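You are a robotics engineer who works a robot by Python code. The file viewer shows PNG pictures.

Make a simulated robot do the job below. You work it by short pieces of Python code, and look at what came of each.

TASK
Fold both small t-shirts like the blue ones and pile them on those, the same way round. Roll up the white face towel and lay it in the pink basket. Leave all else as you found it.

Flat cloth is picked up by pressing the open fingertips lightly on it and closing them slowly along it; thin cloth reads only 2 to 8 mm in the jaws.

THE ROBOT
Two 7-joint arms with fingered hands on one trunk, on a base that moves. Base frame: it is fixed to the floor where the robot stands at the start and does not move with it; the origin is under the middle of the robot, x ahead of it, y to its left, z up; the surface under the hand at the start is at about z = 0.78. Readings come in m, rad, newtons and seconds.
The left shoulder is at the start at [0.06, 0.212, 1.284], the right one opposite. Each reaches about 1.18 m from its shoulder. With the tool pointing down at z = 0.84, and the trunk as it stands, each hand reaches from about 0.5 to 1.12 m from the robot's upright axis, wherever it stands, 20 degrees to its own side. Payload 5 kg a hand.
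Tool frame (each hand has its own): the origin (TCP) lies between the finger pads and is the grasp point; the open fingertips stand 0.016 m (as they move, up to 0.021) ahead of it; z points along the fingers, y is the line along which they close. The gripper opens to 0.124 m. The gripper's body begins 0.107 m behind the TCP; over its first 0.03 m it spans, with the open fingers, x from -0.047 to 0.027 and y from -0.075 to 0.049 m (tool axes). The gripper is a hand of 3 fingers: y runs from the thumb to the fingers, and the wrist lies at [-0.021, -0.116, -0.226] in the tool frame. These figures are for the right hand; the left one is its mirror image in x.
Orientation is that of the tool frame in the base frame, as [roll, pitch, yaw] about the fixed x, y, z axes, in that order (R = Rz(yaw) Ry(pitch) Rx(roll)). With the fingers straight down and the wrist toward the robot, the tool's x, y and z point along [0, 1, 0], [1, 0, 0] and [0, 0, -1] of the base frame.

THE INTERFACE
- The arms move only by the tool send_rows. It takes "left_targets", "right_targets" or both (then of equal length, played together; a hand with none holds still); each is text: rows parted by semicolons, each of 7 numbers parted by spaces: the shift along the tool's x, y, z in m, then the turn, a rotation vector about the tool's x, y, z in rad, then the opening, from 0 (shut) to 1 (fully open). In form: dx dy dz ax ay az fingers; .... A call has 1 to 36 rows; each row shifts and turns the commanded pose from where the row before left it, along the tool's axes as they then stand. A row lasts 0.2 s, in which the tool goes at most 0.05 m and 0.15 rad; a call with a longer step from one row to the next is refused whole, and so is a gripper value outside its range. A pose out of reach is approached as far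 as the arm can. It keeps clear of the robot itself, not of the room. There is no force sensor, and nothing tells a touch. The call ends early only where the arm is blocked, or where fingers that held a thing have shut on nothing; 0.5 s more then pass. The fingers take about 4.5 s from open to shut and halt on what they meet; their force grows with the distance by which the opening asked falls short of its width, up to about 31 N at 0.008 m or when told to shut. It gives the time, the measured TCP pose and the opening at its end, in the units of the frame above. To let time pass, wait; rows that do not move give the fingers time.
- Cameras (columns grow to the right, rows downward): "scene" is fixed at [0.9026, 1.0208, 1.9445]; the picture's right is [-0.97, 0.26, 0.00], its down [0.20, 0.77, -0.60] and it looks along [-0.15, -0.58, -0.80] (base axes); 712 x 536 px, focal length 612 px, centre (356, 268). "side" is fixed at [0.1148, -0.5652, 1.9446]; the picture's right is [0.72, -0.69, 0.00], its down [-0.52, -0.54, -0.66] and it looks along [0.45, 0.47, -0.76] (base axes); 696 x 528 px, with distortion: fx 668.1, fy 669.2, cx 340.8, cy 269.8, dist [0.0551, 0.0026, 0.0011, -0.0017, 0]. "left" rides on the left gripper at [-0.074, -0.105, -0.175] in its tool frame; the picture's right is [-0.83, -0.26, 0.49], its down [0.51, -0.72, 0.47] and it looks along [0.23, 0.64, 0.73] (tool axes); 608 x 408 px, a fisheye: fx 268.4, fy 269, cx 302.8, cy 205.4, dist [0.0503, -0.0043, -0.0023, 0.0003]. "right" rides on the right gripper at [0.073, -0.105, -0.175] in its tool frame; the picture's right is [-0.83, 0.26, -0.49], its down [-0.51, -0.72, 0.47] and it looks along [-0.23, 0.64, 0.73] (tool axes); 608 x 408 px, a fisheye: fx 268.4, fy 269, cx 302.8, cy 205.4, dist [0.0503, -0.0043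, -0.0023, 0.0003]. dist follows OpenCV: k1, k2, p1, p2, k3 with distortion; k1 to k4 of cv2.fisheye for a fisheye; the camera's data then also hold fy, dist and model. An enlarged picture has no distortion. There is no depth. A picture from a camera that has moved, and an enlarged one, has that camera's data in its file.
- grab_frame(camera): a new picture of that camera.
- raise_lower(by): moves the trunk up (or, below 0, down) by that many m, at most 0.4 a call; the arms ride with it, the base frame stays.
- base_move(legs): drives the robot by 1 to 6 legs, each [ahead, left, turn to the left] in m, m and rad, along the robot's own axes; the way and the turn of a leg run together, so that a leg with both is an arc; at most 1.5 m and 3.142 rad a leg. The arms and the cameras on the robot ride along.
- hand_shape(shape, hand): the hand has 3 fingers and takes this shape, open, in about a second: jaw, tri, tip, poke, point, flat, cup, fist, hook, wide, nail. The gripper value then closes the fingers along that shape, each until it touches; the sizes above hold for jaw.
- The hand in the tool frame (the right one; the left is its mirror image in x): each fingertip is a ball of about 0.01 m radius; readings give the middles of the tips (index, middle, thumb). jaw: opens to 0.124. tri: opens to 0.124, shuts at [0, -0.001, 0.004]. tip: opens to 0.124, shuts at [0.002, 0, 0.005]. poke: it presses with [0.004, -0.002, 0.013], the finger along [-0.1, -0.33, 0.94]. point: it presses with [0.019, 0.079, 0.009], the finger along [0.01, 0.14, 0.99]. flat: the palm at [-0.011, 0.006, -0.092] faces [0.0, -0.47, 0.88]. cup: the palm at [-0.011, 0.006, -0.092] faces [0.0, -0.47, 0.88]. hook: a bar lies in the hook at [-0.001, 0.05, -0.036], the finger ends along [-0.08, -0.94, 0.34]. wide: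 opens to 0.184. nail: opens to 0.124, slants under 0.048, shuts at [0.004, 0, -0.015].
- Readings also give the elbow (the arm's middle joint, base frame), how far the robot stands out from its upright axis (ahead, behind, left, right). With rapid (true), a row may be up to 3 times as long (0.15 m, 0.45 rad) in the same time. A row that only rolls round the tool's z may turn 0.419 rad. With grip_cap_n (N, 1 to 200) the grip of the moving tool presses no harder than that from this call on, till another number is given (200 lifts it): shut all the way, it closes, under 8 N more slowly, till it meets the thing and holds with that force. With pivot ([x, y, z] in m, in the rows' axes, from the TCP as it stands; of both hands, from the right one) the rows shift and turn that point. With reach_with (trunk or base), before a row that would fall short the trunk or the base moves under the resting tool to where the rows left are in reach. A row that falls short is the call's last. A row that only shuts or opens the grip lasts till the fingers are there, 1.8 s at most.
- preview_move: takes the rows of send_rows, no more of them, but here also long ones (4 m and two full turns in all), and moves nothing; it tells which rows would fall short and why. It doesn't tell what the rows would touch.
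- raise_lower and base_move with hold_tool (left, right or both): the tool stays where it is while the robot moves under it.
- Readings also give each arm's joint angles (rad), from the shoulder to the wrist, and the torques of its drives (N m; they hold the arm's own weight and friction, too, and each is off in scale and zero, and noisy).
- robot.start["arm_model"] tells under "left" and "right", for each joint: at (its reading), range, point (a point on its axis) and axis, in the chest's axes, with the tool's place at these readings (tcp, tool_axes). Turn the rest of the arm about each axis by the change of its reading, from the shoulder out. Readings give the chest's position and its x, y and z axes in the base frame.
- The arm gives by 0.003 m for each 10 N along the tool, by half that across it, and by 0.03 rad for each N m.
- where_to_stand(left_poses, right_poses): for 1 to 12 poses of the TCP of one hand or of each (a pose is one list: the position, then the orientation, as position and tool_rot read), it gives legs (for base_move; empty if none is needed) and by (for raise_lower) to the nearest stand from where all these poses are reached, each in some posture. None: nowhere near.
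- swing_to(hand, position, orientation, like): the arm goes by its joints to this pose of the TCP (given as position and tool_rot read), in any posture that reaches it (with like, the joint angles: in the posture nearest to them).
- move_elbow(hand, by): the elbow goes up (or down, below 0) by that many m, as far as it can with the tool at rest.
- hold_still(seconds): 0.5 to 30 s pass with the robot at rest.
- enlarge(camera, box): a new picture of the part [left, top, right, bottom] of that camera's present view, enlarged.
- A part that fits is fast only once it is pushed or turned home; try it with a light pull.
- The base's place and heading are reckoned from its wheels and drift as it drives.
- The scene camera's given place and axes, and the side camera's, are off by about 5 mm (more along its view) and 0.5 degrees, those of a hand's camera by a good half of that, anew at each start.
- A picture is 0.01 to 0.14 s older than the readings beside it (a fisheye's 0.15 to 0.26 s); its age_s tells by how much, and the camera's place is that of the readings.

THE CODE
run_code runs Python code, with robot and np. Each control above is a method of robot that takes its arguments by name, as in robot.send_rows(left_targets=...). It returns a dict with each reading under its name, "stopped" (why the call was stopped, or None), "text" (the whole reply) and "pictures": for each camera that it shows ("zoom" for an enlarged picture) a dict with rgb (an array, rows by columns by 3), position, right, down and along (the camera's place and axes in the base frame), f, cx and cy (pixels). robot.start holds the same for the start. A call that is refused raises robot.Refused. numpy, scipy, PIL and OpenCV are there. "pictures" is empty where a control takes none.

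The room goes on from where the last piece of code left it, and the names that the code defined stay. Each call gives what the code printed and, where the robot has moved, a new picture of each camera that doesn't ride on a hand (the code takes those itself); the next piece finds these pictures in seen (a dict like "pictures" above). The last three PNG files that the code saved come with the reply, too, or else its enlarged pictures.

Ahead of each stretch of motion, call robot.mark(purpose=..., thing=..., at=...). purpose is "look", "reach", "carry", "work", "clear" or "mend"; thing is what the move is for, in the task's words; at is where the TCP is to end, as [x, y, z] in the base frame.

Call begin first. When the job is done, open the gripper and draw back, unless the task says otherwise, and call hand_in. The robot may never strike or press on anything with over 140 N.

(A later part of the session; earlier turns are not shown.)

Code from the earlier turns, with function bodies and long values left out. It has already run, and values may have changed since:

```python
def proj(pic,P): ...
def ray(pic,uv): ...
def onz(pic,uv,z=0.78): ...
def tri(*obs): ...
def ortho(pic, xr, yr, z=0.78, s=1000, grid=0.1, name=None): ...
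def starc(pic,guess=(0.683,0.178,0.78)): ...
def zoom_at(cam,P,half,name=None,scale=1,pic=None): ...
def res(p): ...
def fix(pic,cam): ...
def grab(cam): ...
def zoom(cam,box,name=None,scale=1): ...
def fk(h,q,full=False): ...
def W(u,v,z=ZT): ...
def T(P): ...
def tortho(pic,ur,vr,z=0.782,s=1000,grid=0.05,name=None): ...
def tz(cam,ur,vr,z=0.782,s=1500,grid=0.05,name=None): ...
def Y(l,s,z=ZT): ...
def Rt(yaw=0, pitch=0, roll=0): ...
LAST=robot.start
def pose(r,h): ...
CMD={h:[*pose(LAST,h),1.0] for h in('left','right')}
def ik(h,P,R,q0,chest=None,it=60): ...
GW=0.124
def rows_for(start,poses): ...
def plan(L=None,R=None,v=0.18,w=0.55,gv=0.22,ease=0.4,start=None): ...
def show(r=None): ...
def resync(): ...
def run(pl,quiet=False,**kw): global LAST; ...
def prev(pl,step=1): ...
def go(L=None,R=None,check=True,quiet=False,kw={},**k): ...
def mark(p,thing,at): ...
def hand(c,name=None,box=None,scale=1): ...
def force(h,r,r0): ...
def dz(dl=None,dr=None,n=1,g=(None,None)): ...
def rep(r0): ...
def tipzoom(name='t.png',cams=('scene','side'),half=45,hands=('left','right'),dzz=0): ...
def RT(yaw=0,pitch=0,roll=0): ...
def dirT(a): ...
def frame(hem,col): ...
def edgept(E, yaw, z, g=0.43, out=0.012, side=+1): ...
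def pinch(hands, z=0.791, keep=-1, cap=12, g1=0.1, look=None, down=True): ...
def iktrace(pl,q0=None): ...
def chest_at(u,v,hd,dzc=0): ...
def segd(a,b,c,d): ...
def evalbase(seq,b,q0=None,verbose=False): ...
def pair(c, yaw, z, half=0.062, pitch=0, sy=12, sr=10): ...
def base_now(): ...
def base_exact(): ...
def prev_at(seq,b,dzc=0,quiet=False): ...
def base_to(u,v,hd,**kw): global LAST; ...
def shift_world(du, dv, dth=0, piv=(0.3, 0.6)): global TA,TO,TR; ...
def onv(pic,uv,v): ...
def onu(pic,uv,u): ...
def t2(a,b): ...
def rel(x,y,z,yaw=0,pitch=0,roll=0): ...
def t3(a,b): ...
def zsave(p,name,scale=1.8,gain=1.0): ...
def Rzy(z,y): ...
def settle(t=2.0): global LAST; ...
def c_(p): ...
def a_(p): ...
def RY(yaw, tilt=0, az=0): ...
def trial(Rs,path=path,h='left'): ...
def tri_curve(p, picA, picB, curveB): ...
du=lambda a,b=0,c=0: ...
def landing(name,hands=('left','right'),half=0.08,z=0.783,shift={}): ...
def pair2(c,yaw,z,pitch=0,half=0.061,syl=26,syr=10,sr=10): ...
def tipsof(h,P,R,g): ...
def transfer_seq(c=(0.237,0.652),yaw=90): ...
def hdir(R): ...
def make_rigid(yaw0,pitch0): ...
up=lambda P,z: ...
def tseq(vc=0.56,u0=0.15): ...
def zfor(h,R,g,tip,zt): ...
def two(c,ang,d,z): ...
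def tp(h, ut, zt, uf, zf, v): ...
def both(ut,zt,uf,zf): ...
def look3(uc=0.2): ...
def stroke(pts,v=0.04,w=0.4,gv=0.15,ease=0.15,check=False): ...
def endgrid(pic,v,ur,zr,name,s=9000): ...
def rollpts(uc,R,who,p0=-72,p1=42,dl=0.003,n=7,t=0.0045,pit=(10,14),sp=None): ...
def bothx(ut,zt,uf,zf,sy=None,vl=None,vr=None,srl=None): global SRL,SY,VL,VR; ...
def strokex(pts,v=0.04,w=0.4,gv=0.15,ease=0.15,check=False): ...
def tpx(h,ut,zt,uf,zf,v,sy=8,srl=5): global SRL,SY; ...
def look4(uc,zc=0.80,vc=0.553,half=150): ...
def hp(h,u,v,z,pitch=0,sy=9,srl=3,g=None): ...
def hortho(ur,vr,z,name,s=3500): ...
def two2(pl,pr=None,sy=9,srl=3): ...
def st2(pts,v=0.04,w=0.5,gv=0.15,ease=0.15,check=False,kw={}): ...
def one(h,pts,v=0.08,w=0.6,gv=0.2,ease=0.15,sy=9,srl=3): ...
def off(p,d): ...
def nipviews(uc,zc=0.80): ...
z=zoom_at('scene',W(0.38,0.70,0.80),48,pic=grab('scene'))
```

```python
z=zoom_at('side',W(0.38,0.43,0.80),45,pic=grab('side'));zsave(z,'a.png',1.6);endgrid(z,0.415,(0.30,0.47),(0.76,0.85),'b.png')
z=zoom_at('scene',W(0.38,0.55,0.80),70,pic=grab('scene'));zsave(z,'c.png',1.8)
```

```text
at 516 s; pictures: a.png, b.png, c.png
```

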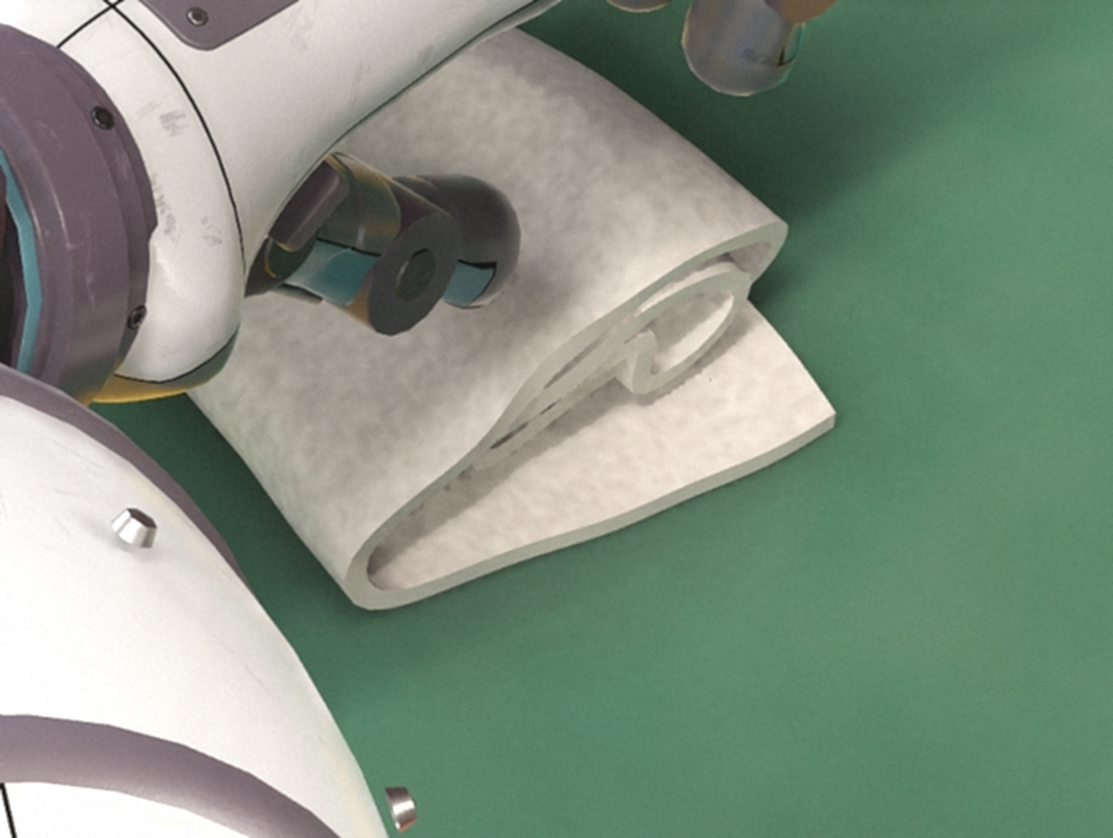

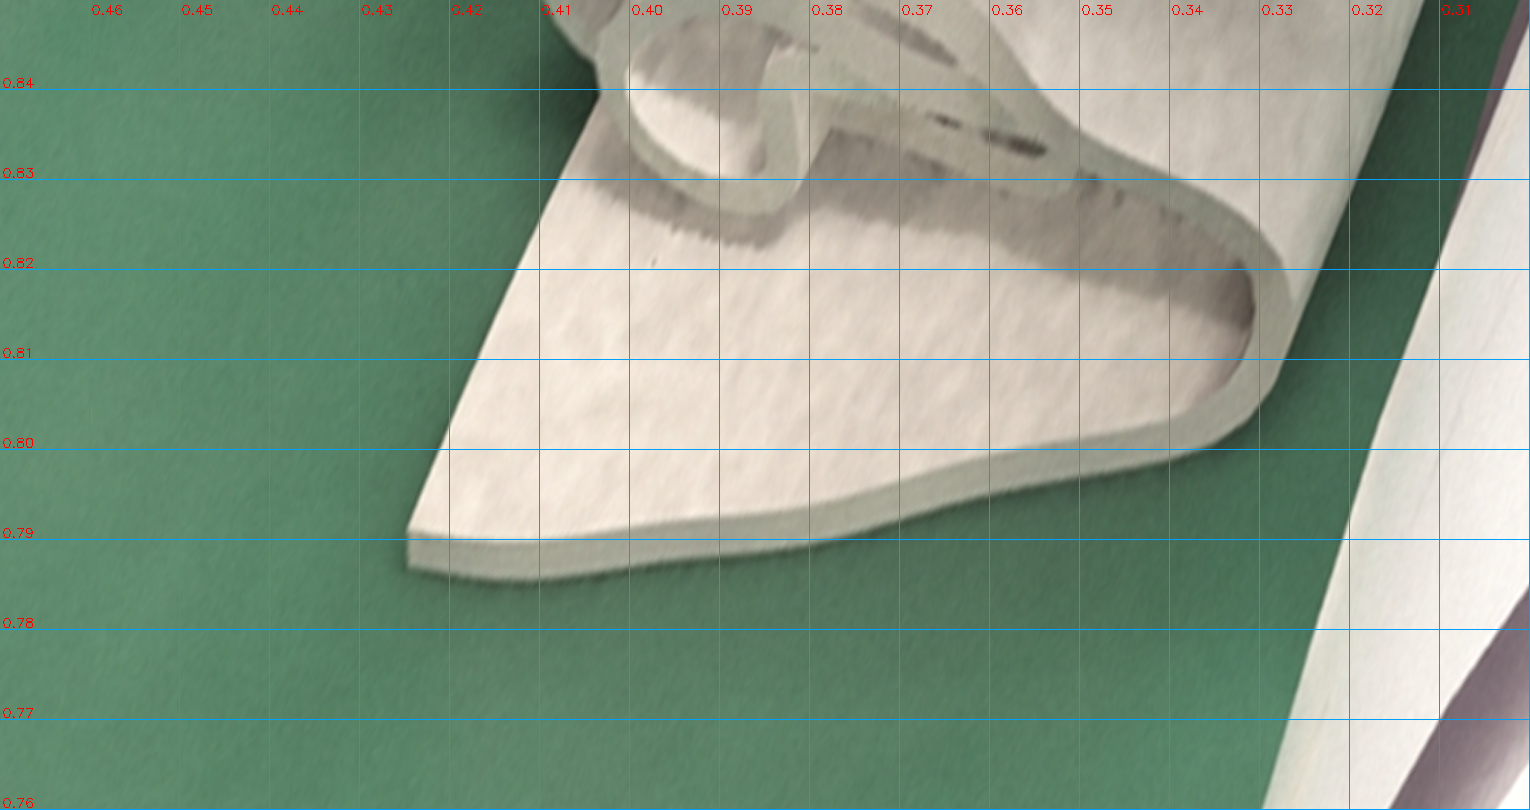

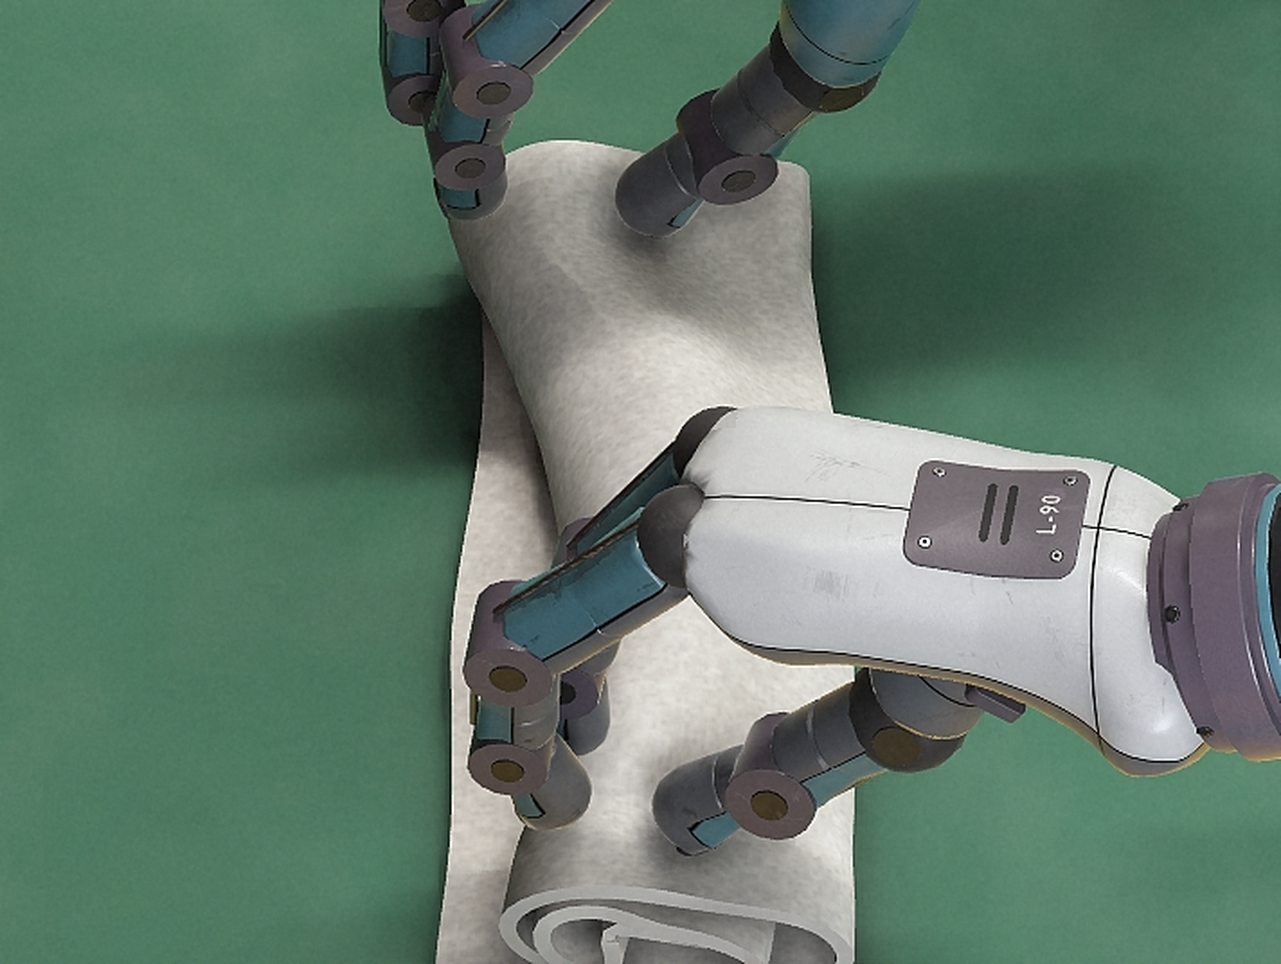

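```python
st2([((0.369,0.819,0.397,0.824),(0.374,0.818,0.412,0.828)),
     ((0.368,0.821,0.397,0.811),(0.373,0.821,0.411,0.811)),
     ((0.356,0.829,0.397,0.809),(0.363,0.830,0.411,0.809)),
     ((0.322,0.824,0.397,0.809),(0.330,0.824,0.411,0.809)),
     ((0.305,0.806,0.397,0.809),(0.313,0.806,0.411,0.809)),
     ((0.306,0.790,0.397,0.809),(0.314,0.790,0.411,0.809))],v=0.07,w=0.55,gv=0.2)
rep(LAST)
z=zoom_at('scene',W(0.38,0.70,0.80),48,pic=grab('scene'));endgrid(z,0.70,(0.29,0.46),(0.76,0.85),'a.png')
hortho((0.28,0.48),(0.38,0.74),0.795,'b.png');nipviews(0.365)
```

```text
left cmd 0.8047 z 0.8049 tips [0.8101 0.8094 0.7901] w 0.0729 F [0. 0. 0.] [0. 0. 0. 0. 0. 0. 0.]
right cmd 0.8037 z 0.8033 tips [0.8095 0.8088 0.7888] w 0.0794 F [0. 0. 0.] [0. 0. 0. 0. 0. 0. 0.]
at 521 s; pictures: scene, side, a.png, b.png, c.png
```

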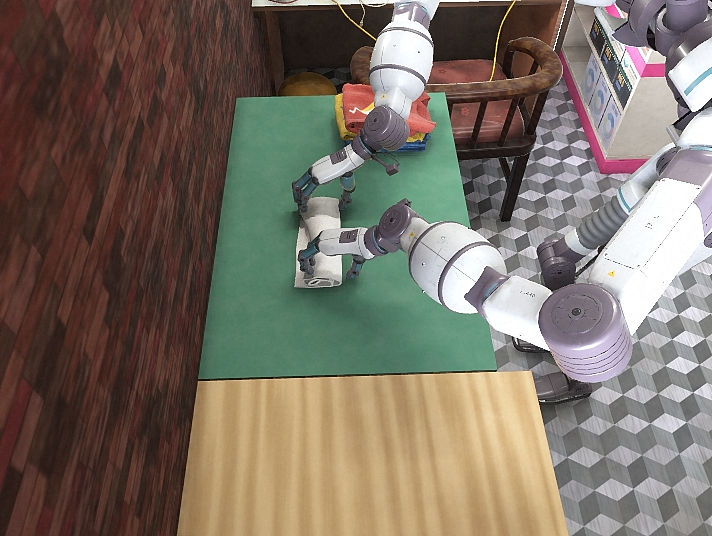

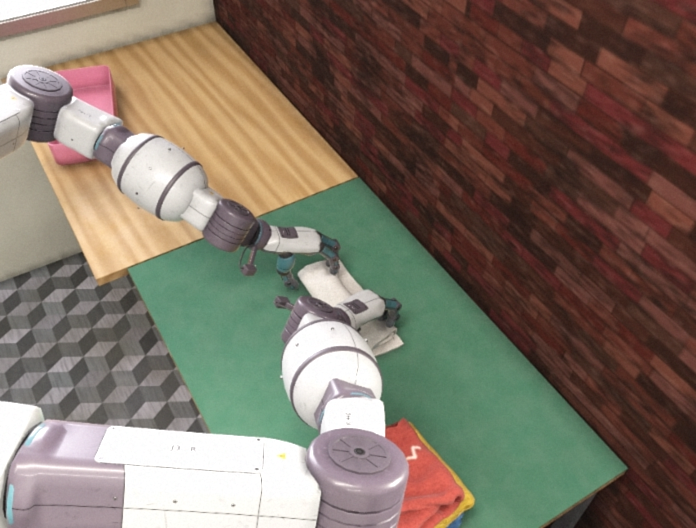

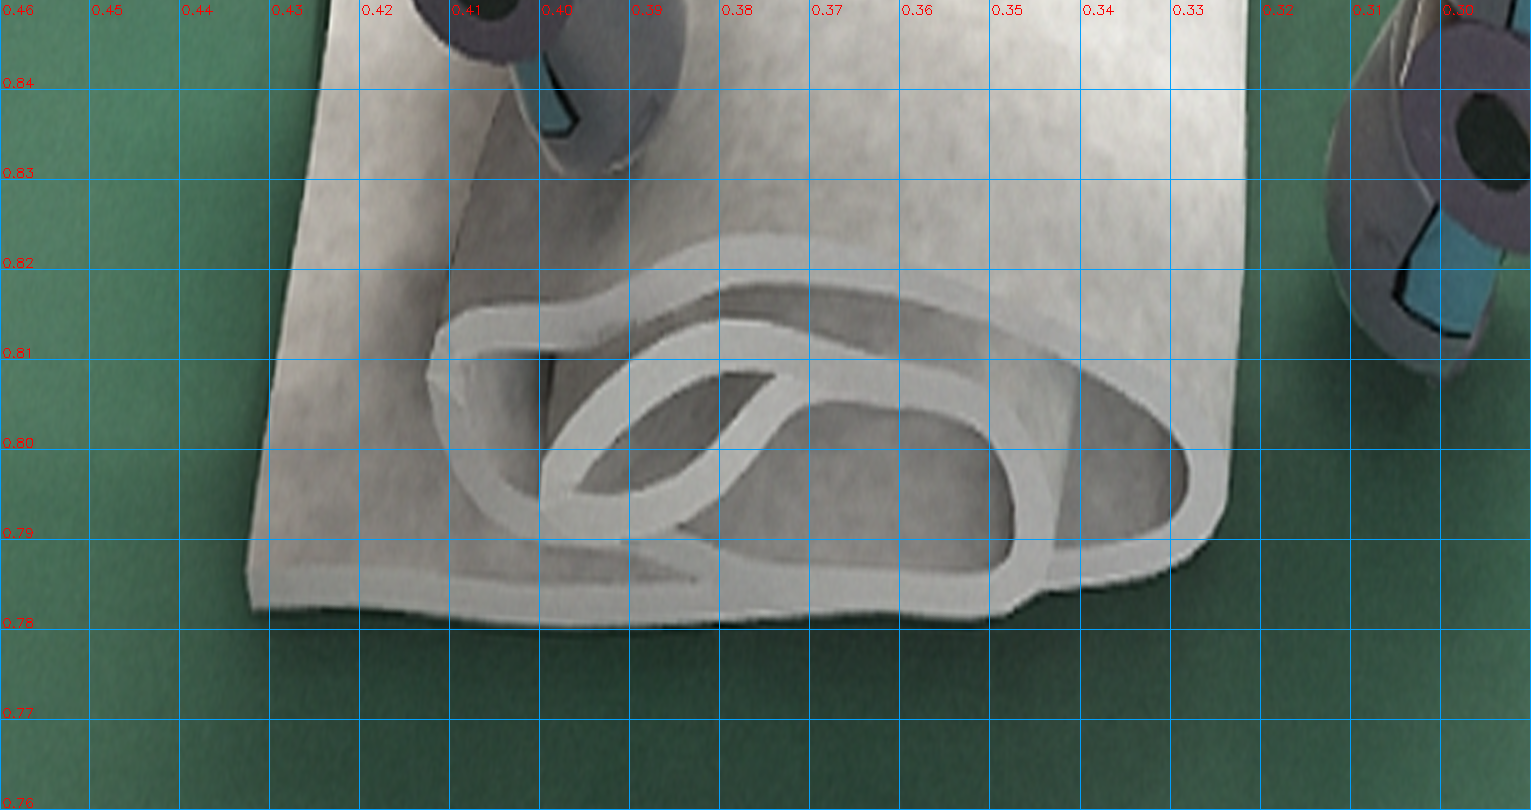

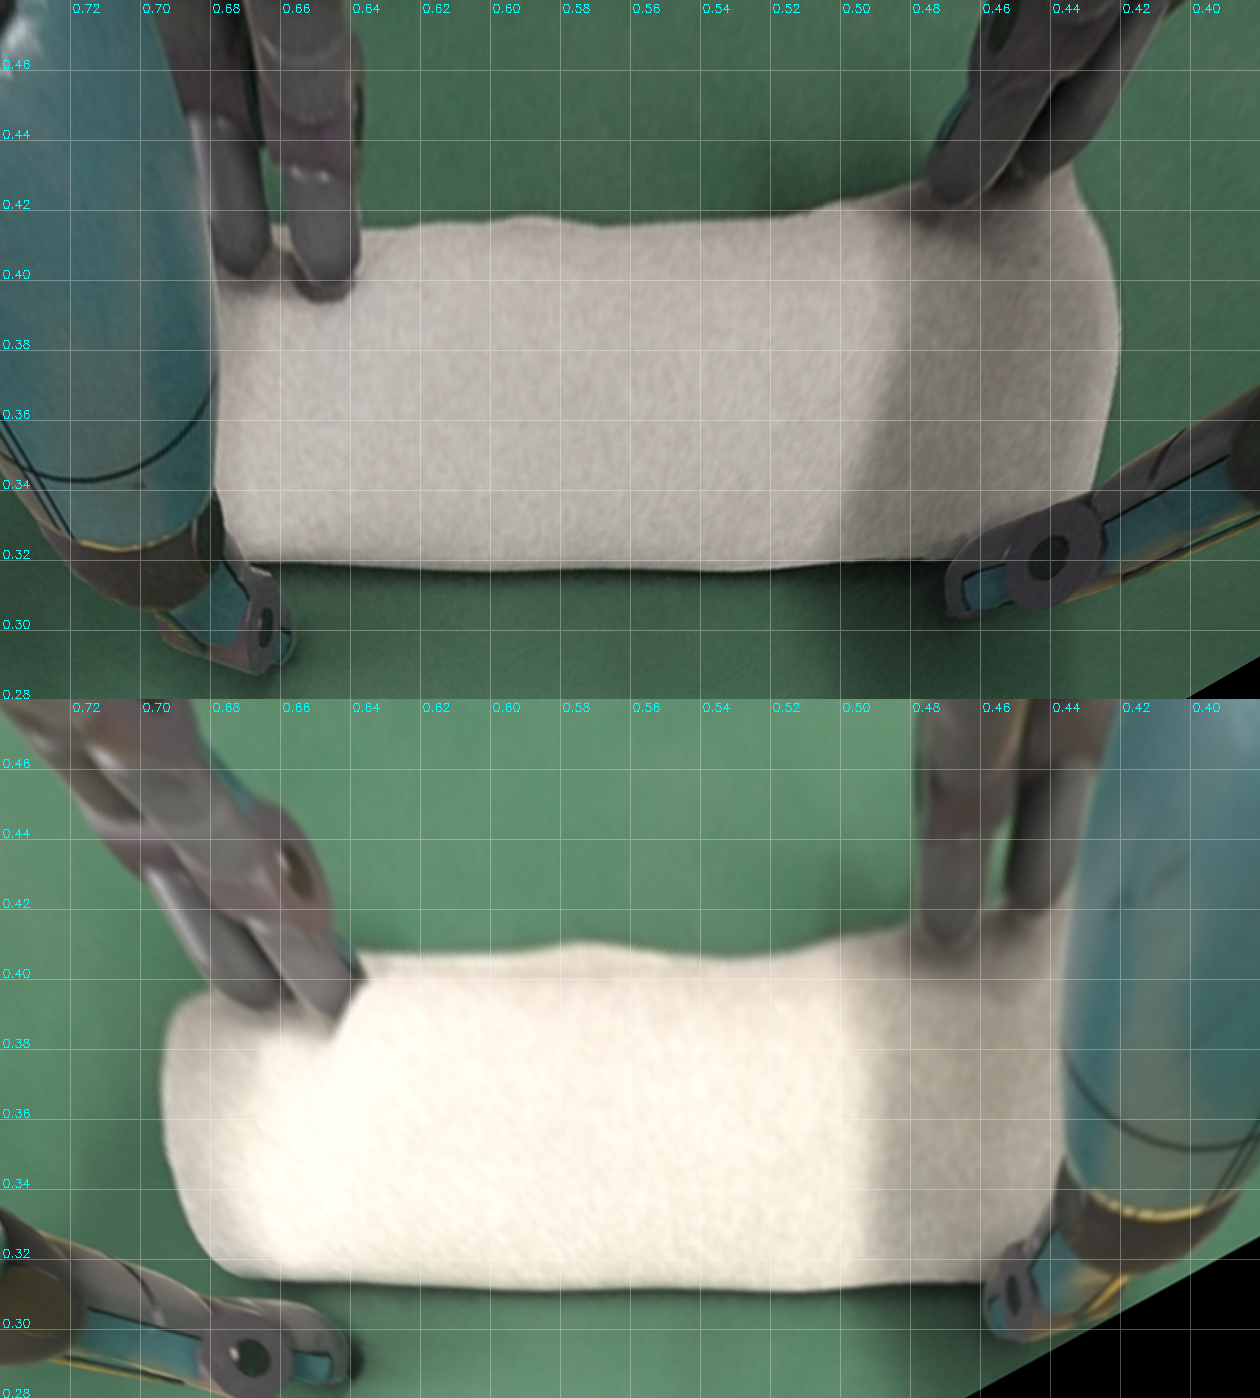

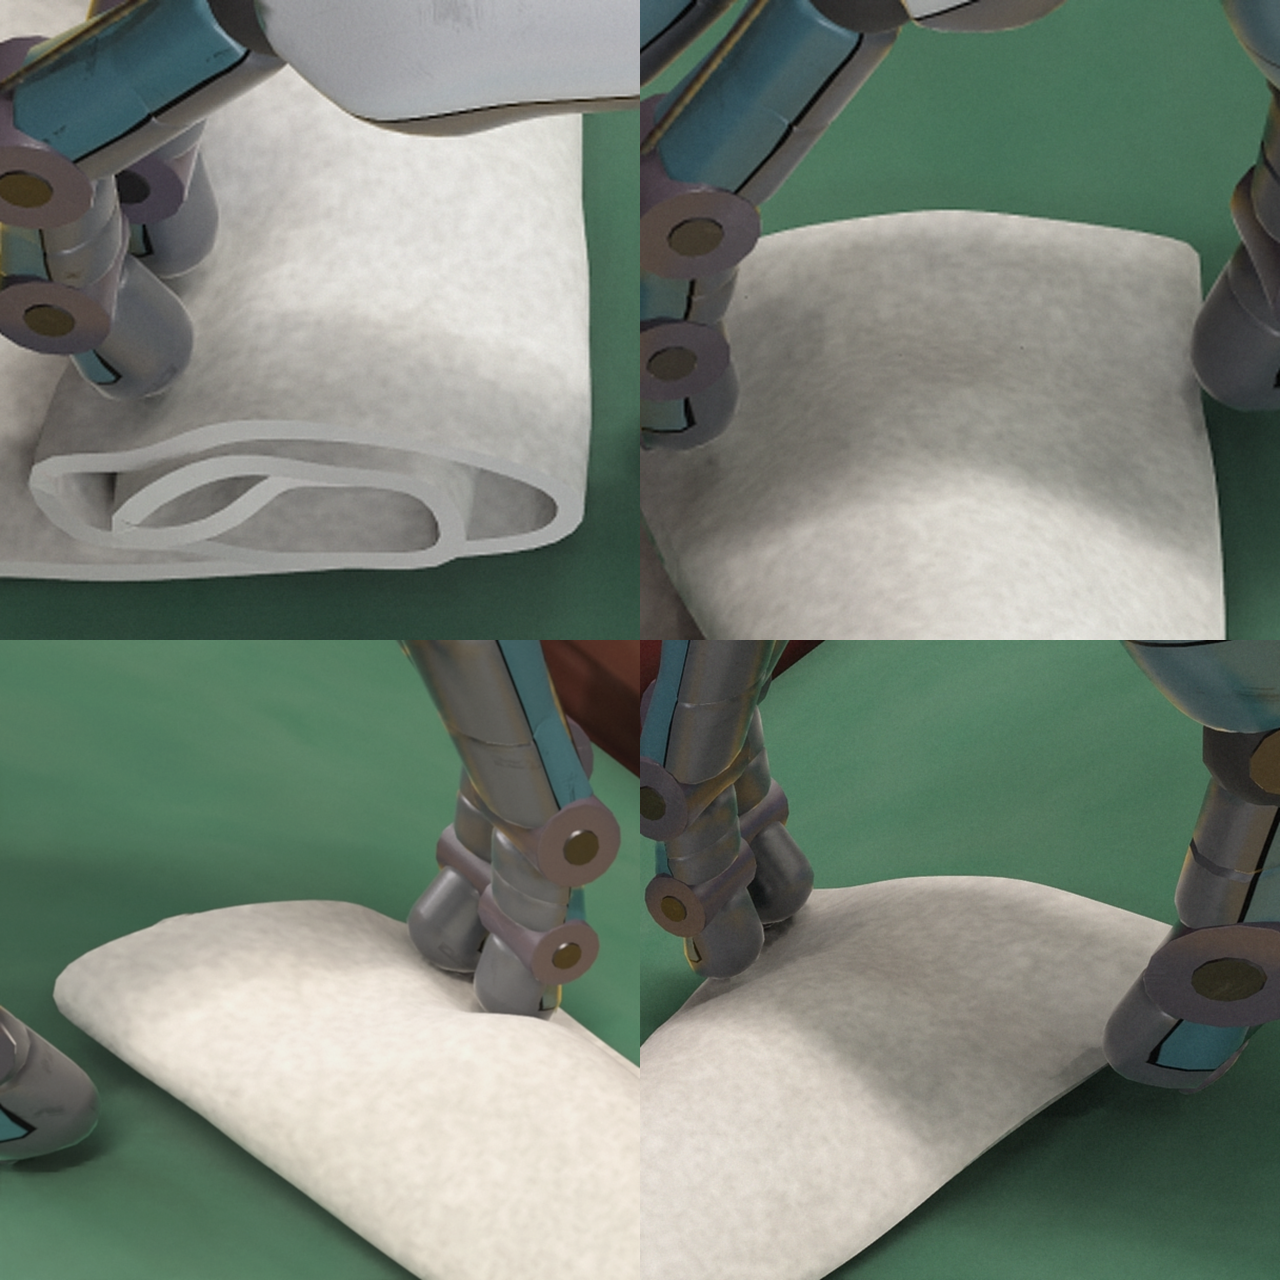

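```python
st2([((0.322,0.788,0.398,0.808),(0.331,0.788,0.412,0.808)),
     ((0.342,0.791,0.400,0.806),(0.352,0.791,0.413,0.806)),
     ((0.357,0.798,0.402,0.805),(0.367,0.798,0.413,0.805))],v=0.03,w=0.4,gv=0.2)
rep(LAST)
z=zoom_at('scene',W(0.38,0.70,0.81),48,pic=grab('scene'));endgrid(z,0.70,(0.30,0.47),(0.77,0.86),'a.png')
hortho((0.28,0.48),(0.38,0.74),0.80,'b.png');nipviews(0.38,0.81)
```

```text
left cmd 0.8068 z 0.8072 tips [0.8073 0.8062 0.8002] w 0.0227 F [0. 0. 0.] [0. 0. 0. 0. 0. 0. 0.]
right cmd 0.8058 z 0.8071 tips [0.8073 0.8066 0.8003] w 0.0238 F [0. 0. 0.] [0. 0. 0. 0. 0. 0. 0.]
at 524 s; pictures: scene, side, a.png, b.png, c.png
```

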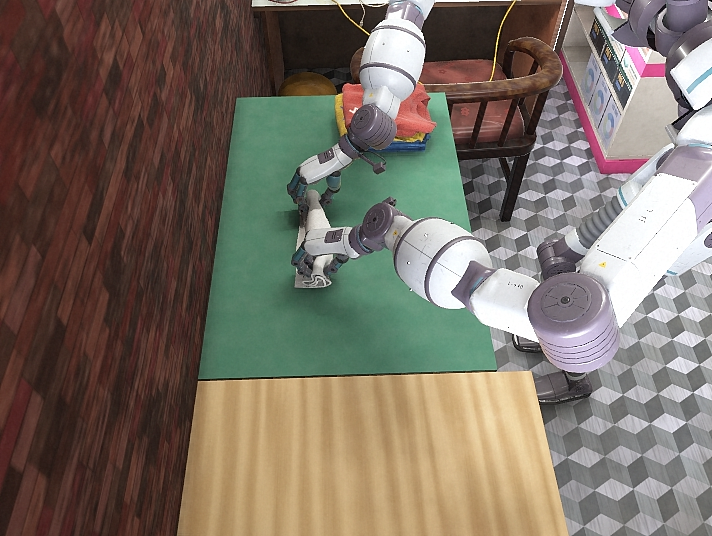

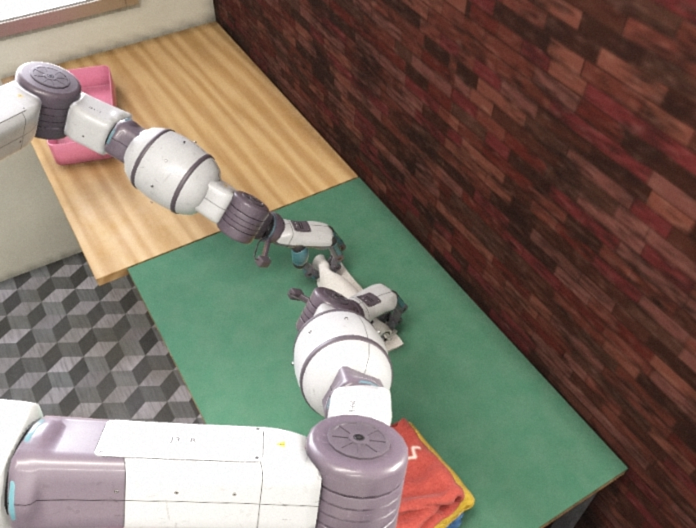

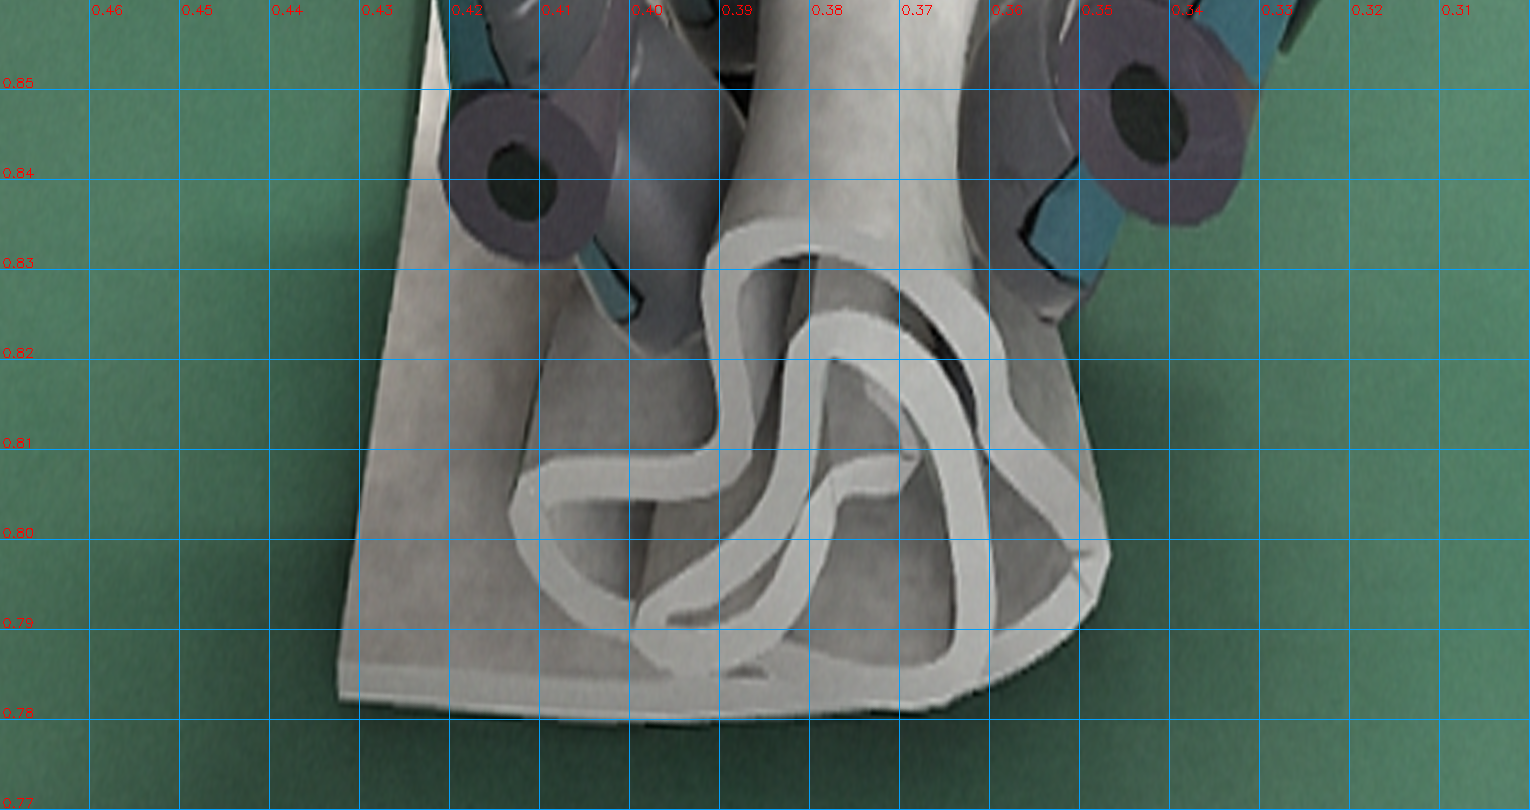

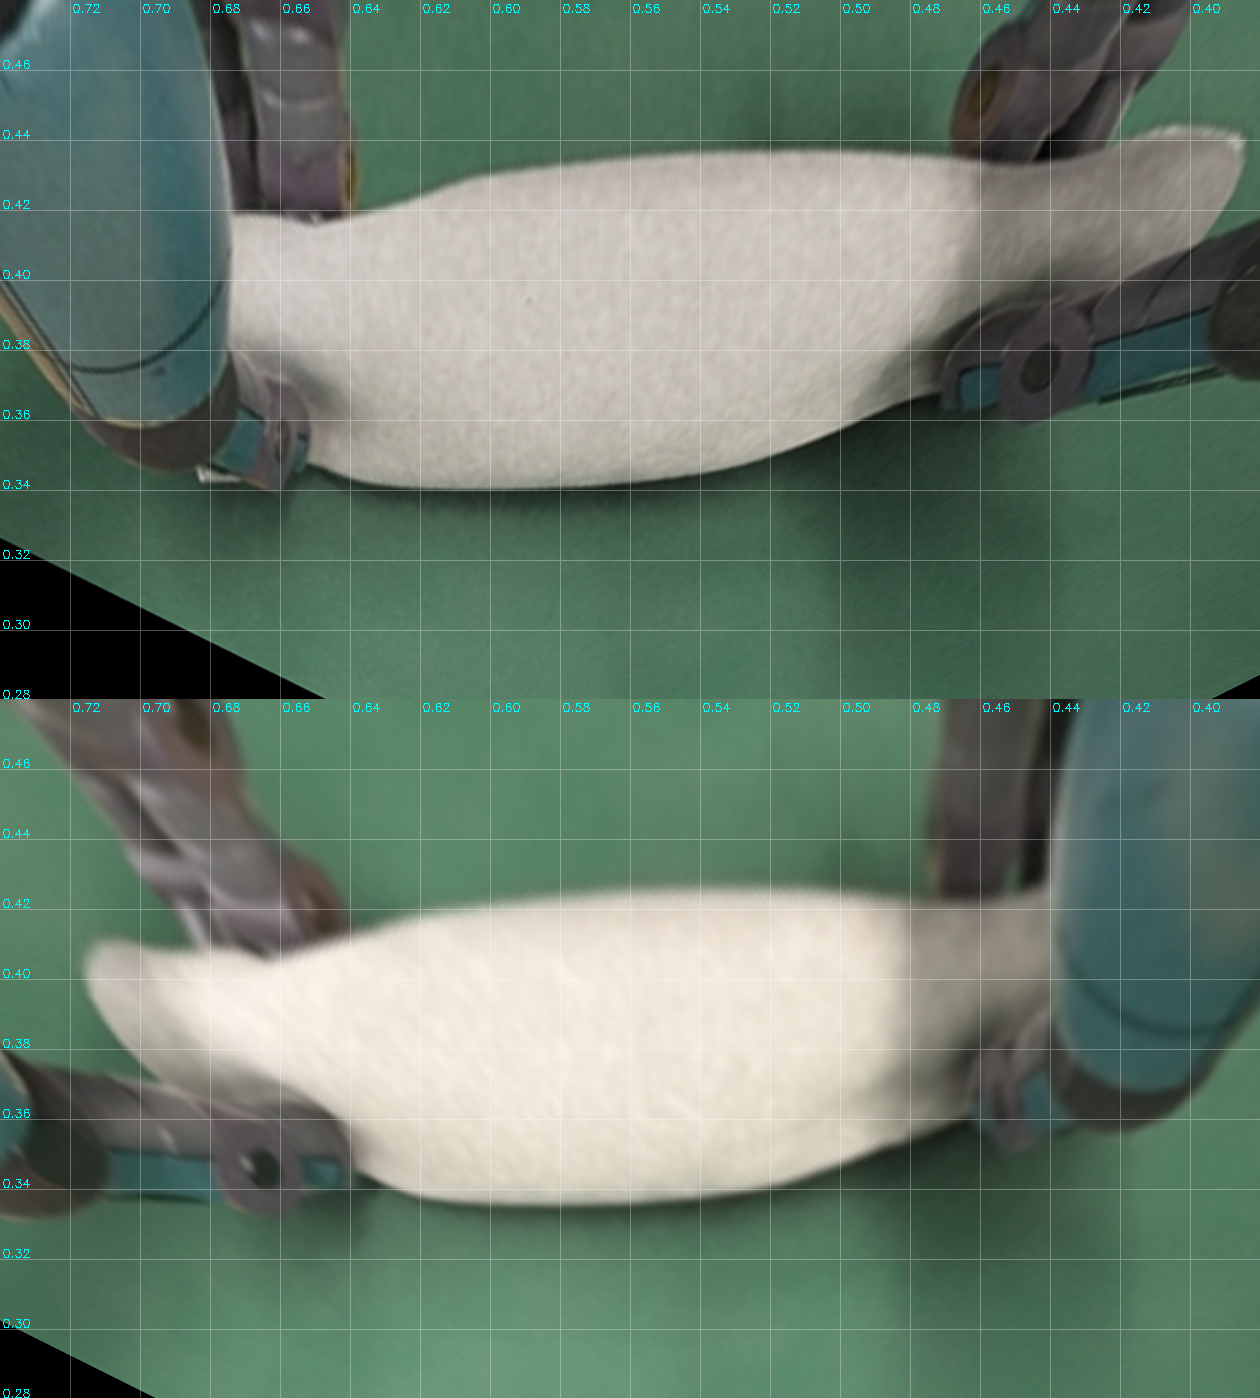

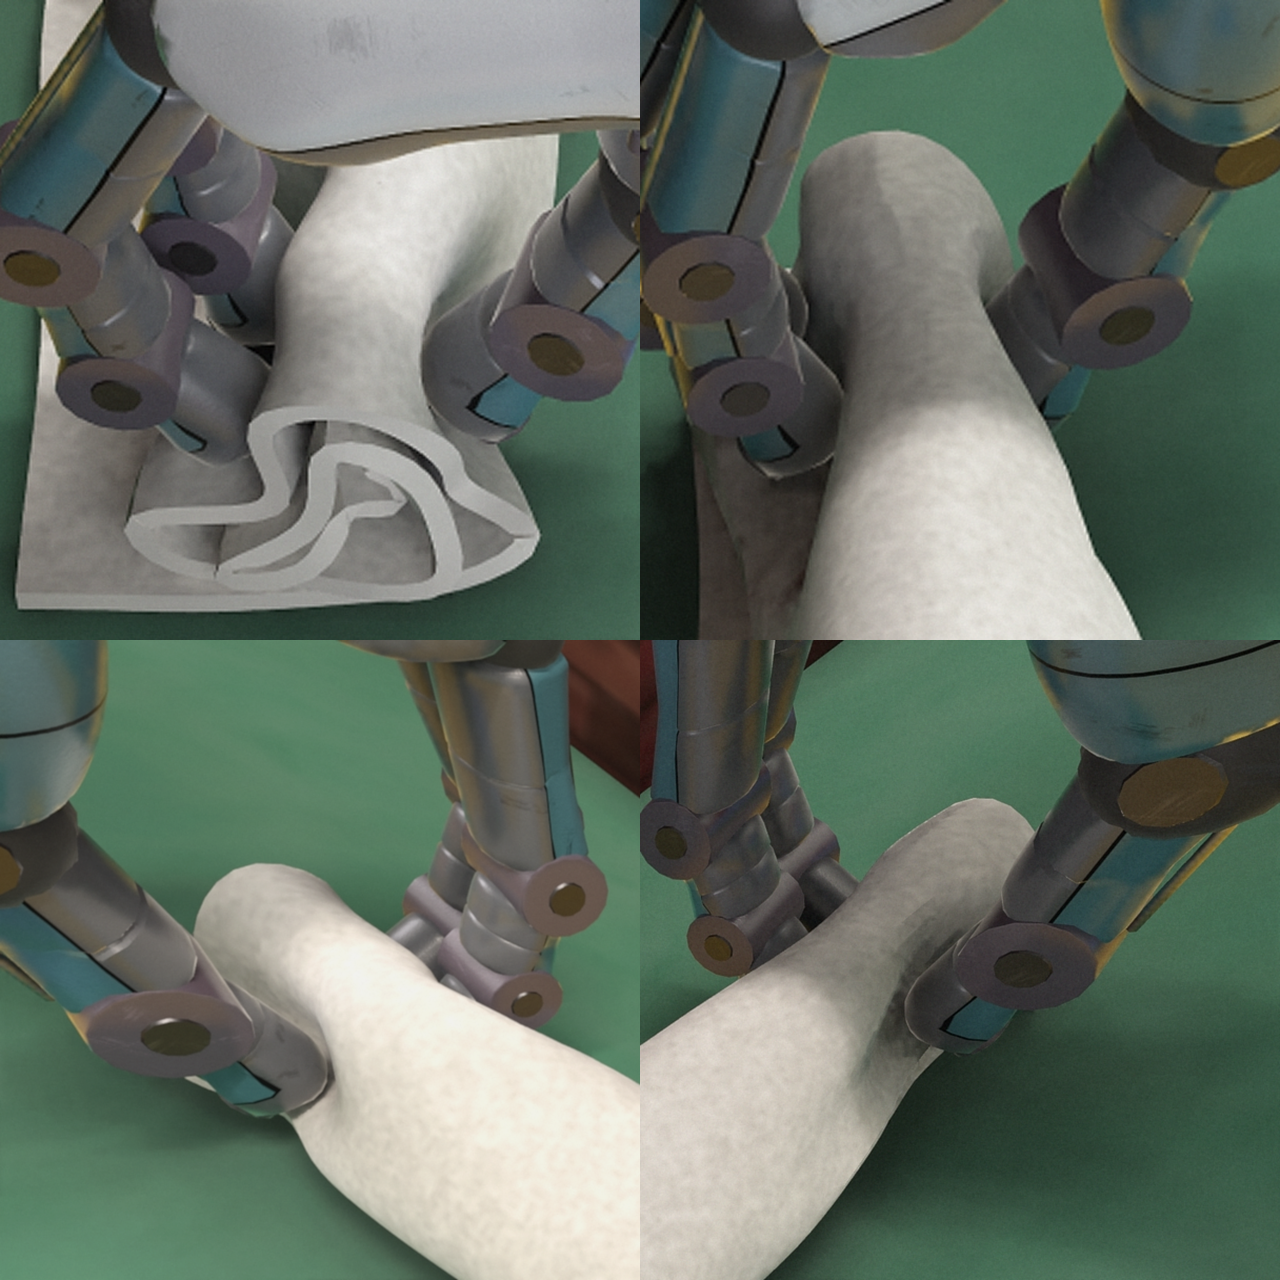

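```python
for h in CMD: print(h,T(CMD[h][0]).round(3),CMD[h][2])
L0=T(CMD['left'][0]);R0_=T(CMD['right'][0])
go([hp('left',L0[0]+0.003,0.662,0.807,6,9,3,0.03)],[hp('right',R0_[0]+0.002,0.456,0.806,6,9,3,0.03)],v=0.02,w=0.3,gv=0.12,ease=0.1,check=False,quiet=True,kw=dict(grip_cap_n=9))
rep(LAST)
Ls=[hp('left',0.388,0.662,0.821,-10,10,3,0.03),hp('left',0.402,0.663,0.826,-28,11,3,0.03),hp('left',0.417,0.663,0.817,-39,12,3,0.03)]
Rs=[hp('right',0.395,0.456,0.820,-10,10,3,0.03),hp('right',0.405,0.455,0.825,-28,11,3,0.03),hp('right',0.417,0.455,0.817,-39,12,3,0.03)]
pl=plan(Ls,Rs,v=0.035,w=0.4,ease=0.25)
ok=prev(pl)
nipviews(0.385,0.81)
```

```text
left [0.378 0.662 0.807] 0.19803475900337636
right [0.39  0.456 0.806] 0.20611177734528066
left cmd 0.8070 z 0.8084 tips [0.8054 0.8058 0.8032] w 0.0173 F [0. 0. 0.] [0. 0. 0. 0. 0. 0. 0.]
right cmd 0.8060 z 0.8072 tips [0.8043 0.8048 0.8019] w 0.017 F [0. 0. 0.] [0. 0. 0. 0. 0. 0. 0.]
12 rows; every row is in reach
at 526 s; pictures: scene, side, c.png
```

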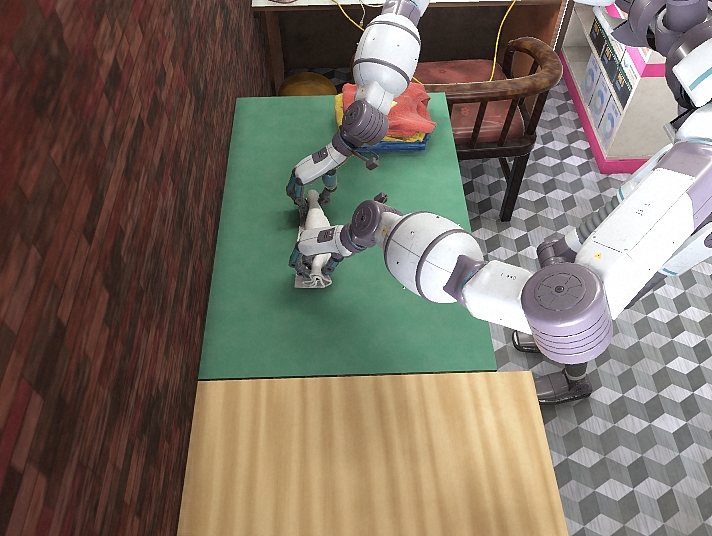

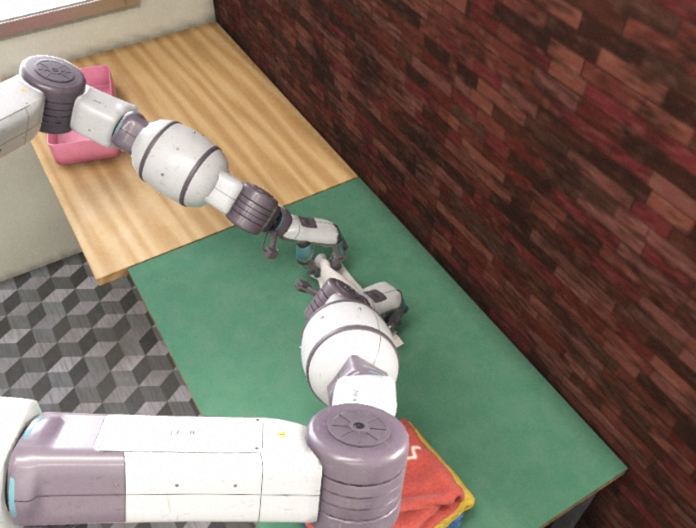

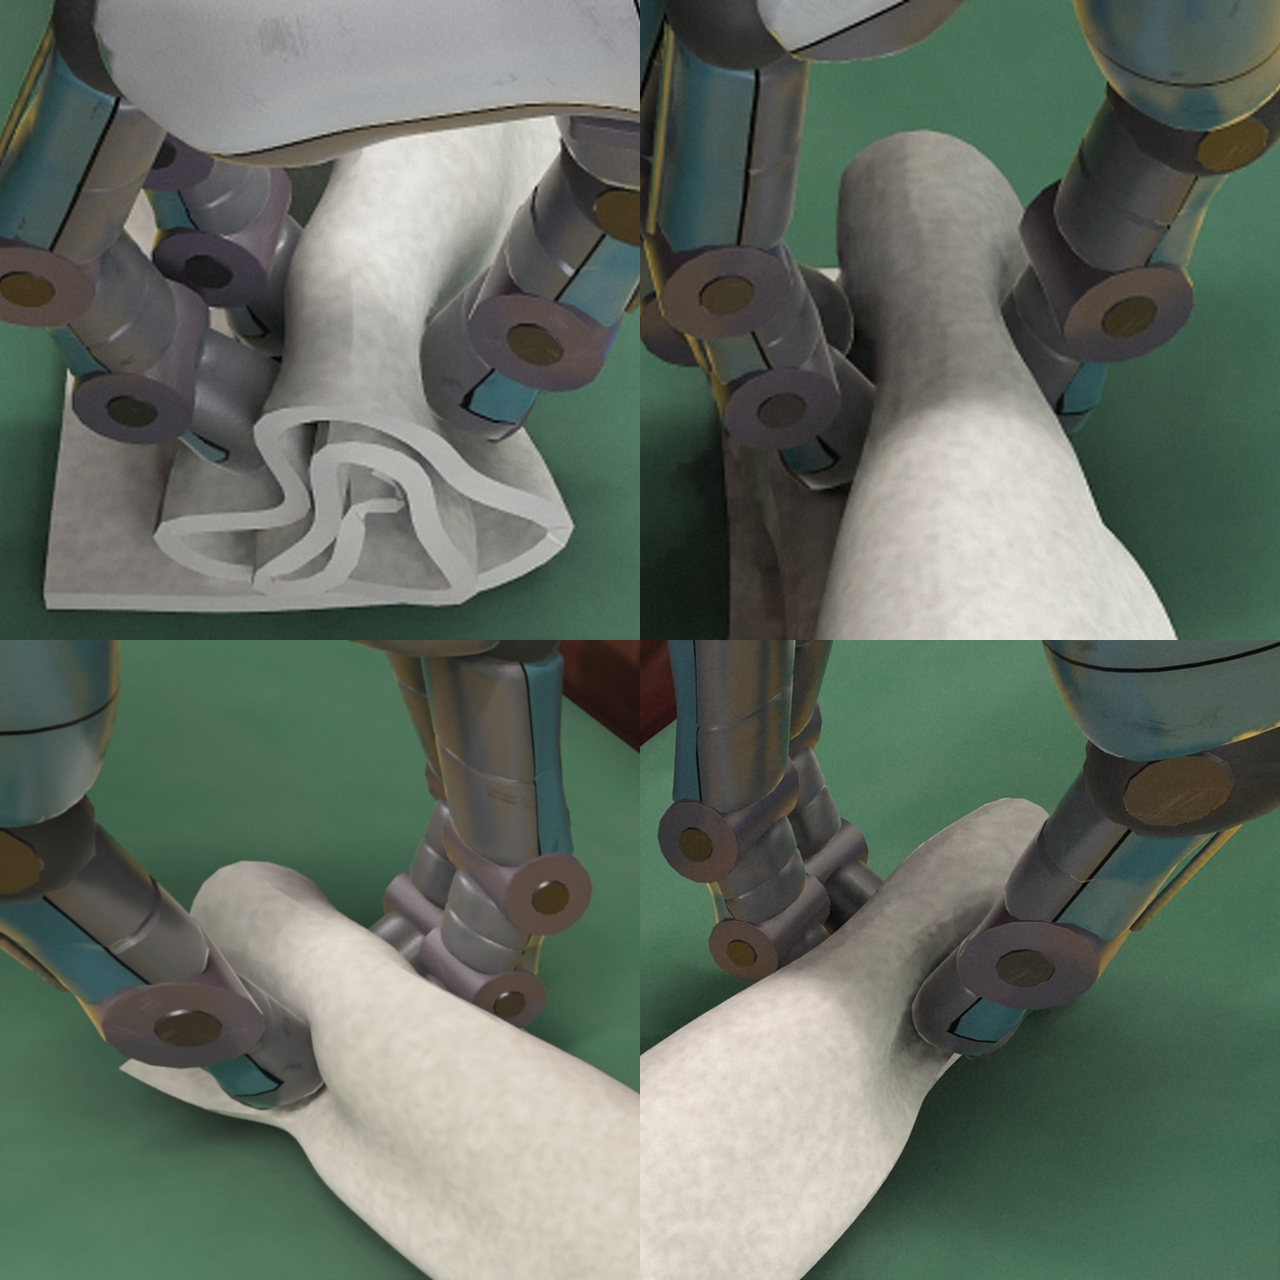

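```python
run(pl,True)
rep(LAST)
z=zoom_at('scene',W(0.40,0.70,0.81),48,pic=grab('scene'));endgrid(z,0.70,(0.32,0.49),(0.77,0.86),'a.png')
hortho((0.32,0.52),(0.38,0.74),0.783,'b.png');nipviews(0.405,0.81)
```

```text
left cmd 0.8170 z 0.8163 tips [0.8048 0.8013 0.8248] w 0.0157 F [0. 0. 0.] [0. 0. 0. 0. 0. 0. 0.]
right cmd 0.8170 z 0.8177 tips [0.8058 0.8021 0.8265] w 0.0165 F [0. 0. 0.] [0. 0. 0. 0. 0. 0. 0.]
at 530 s; pictures: scene, side, a.png, b.png, c.png
```

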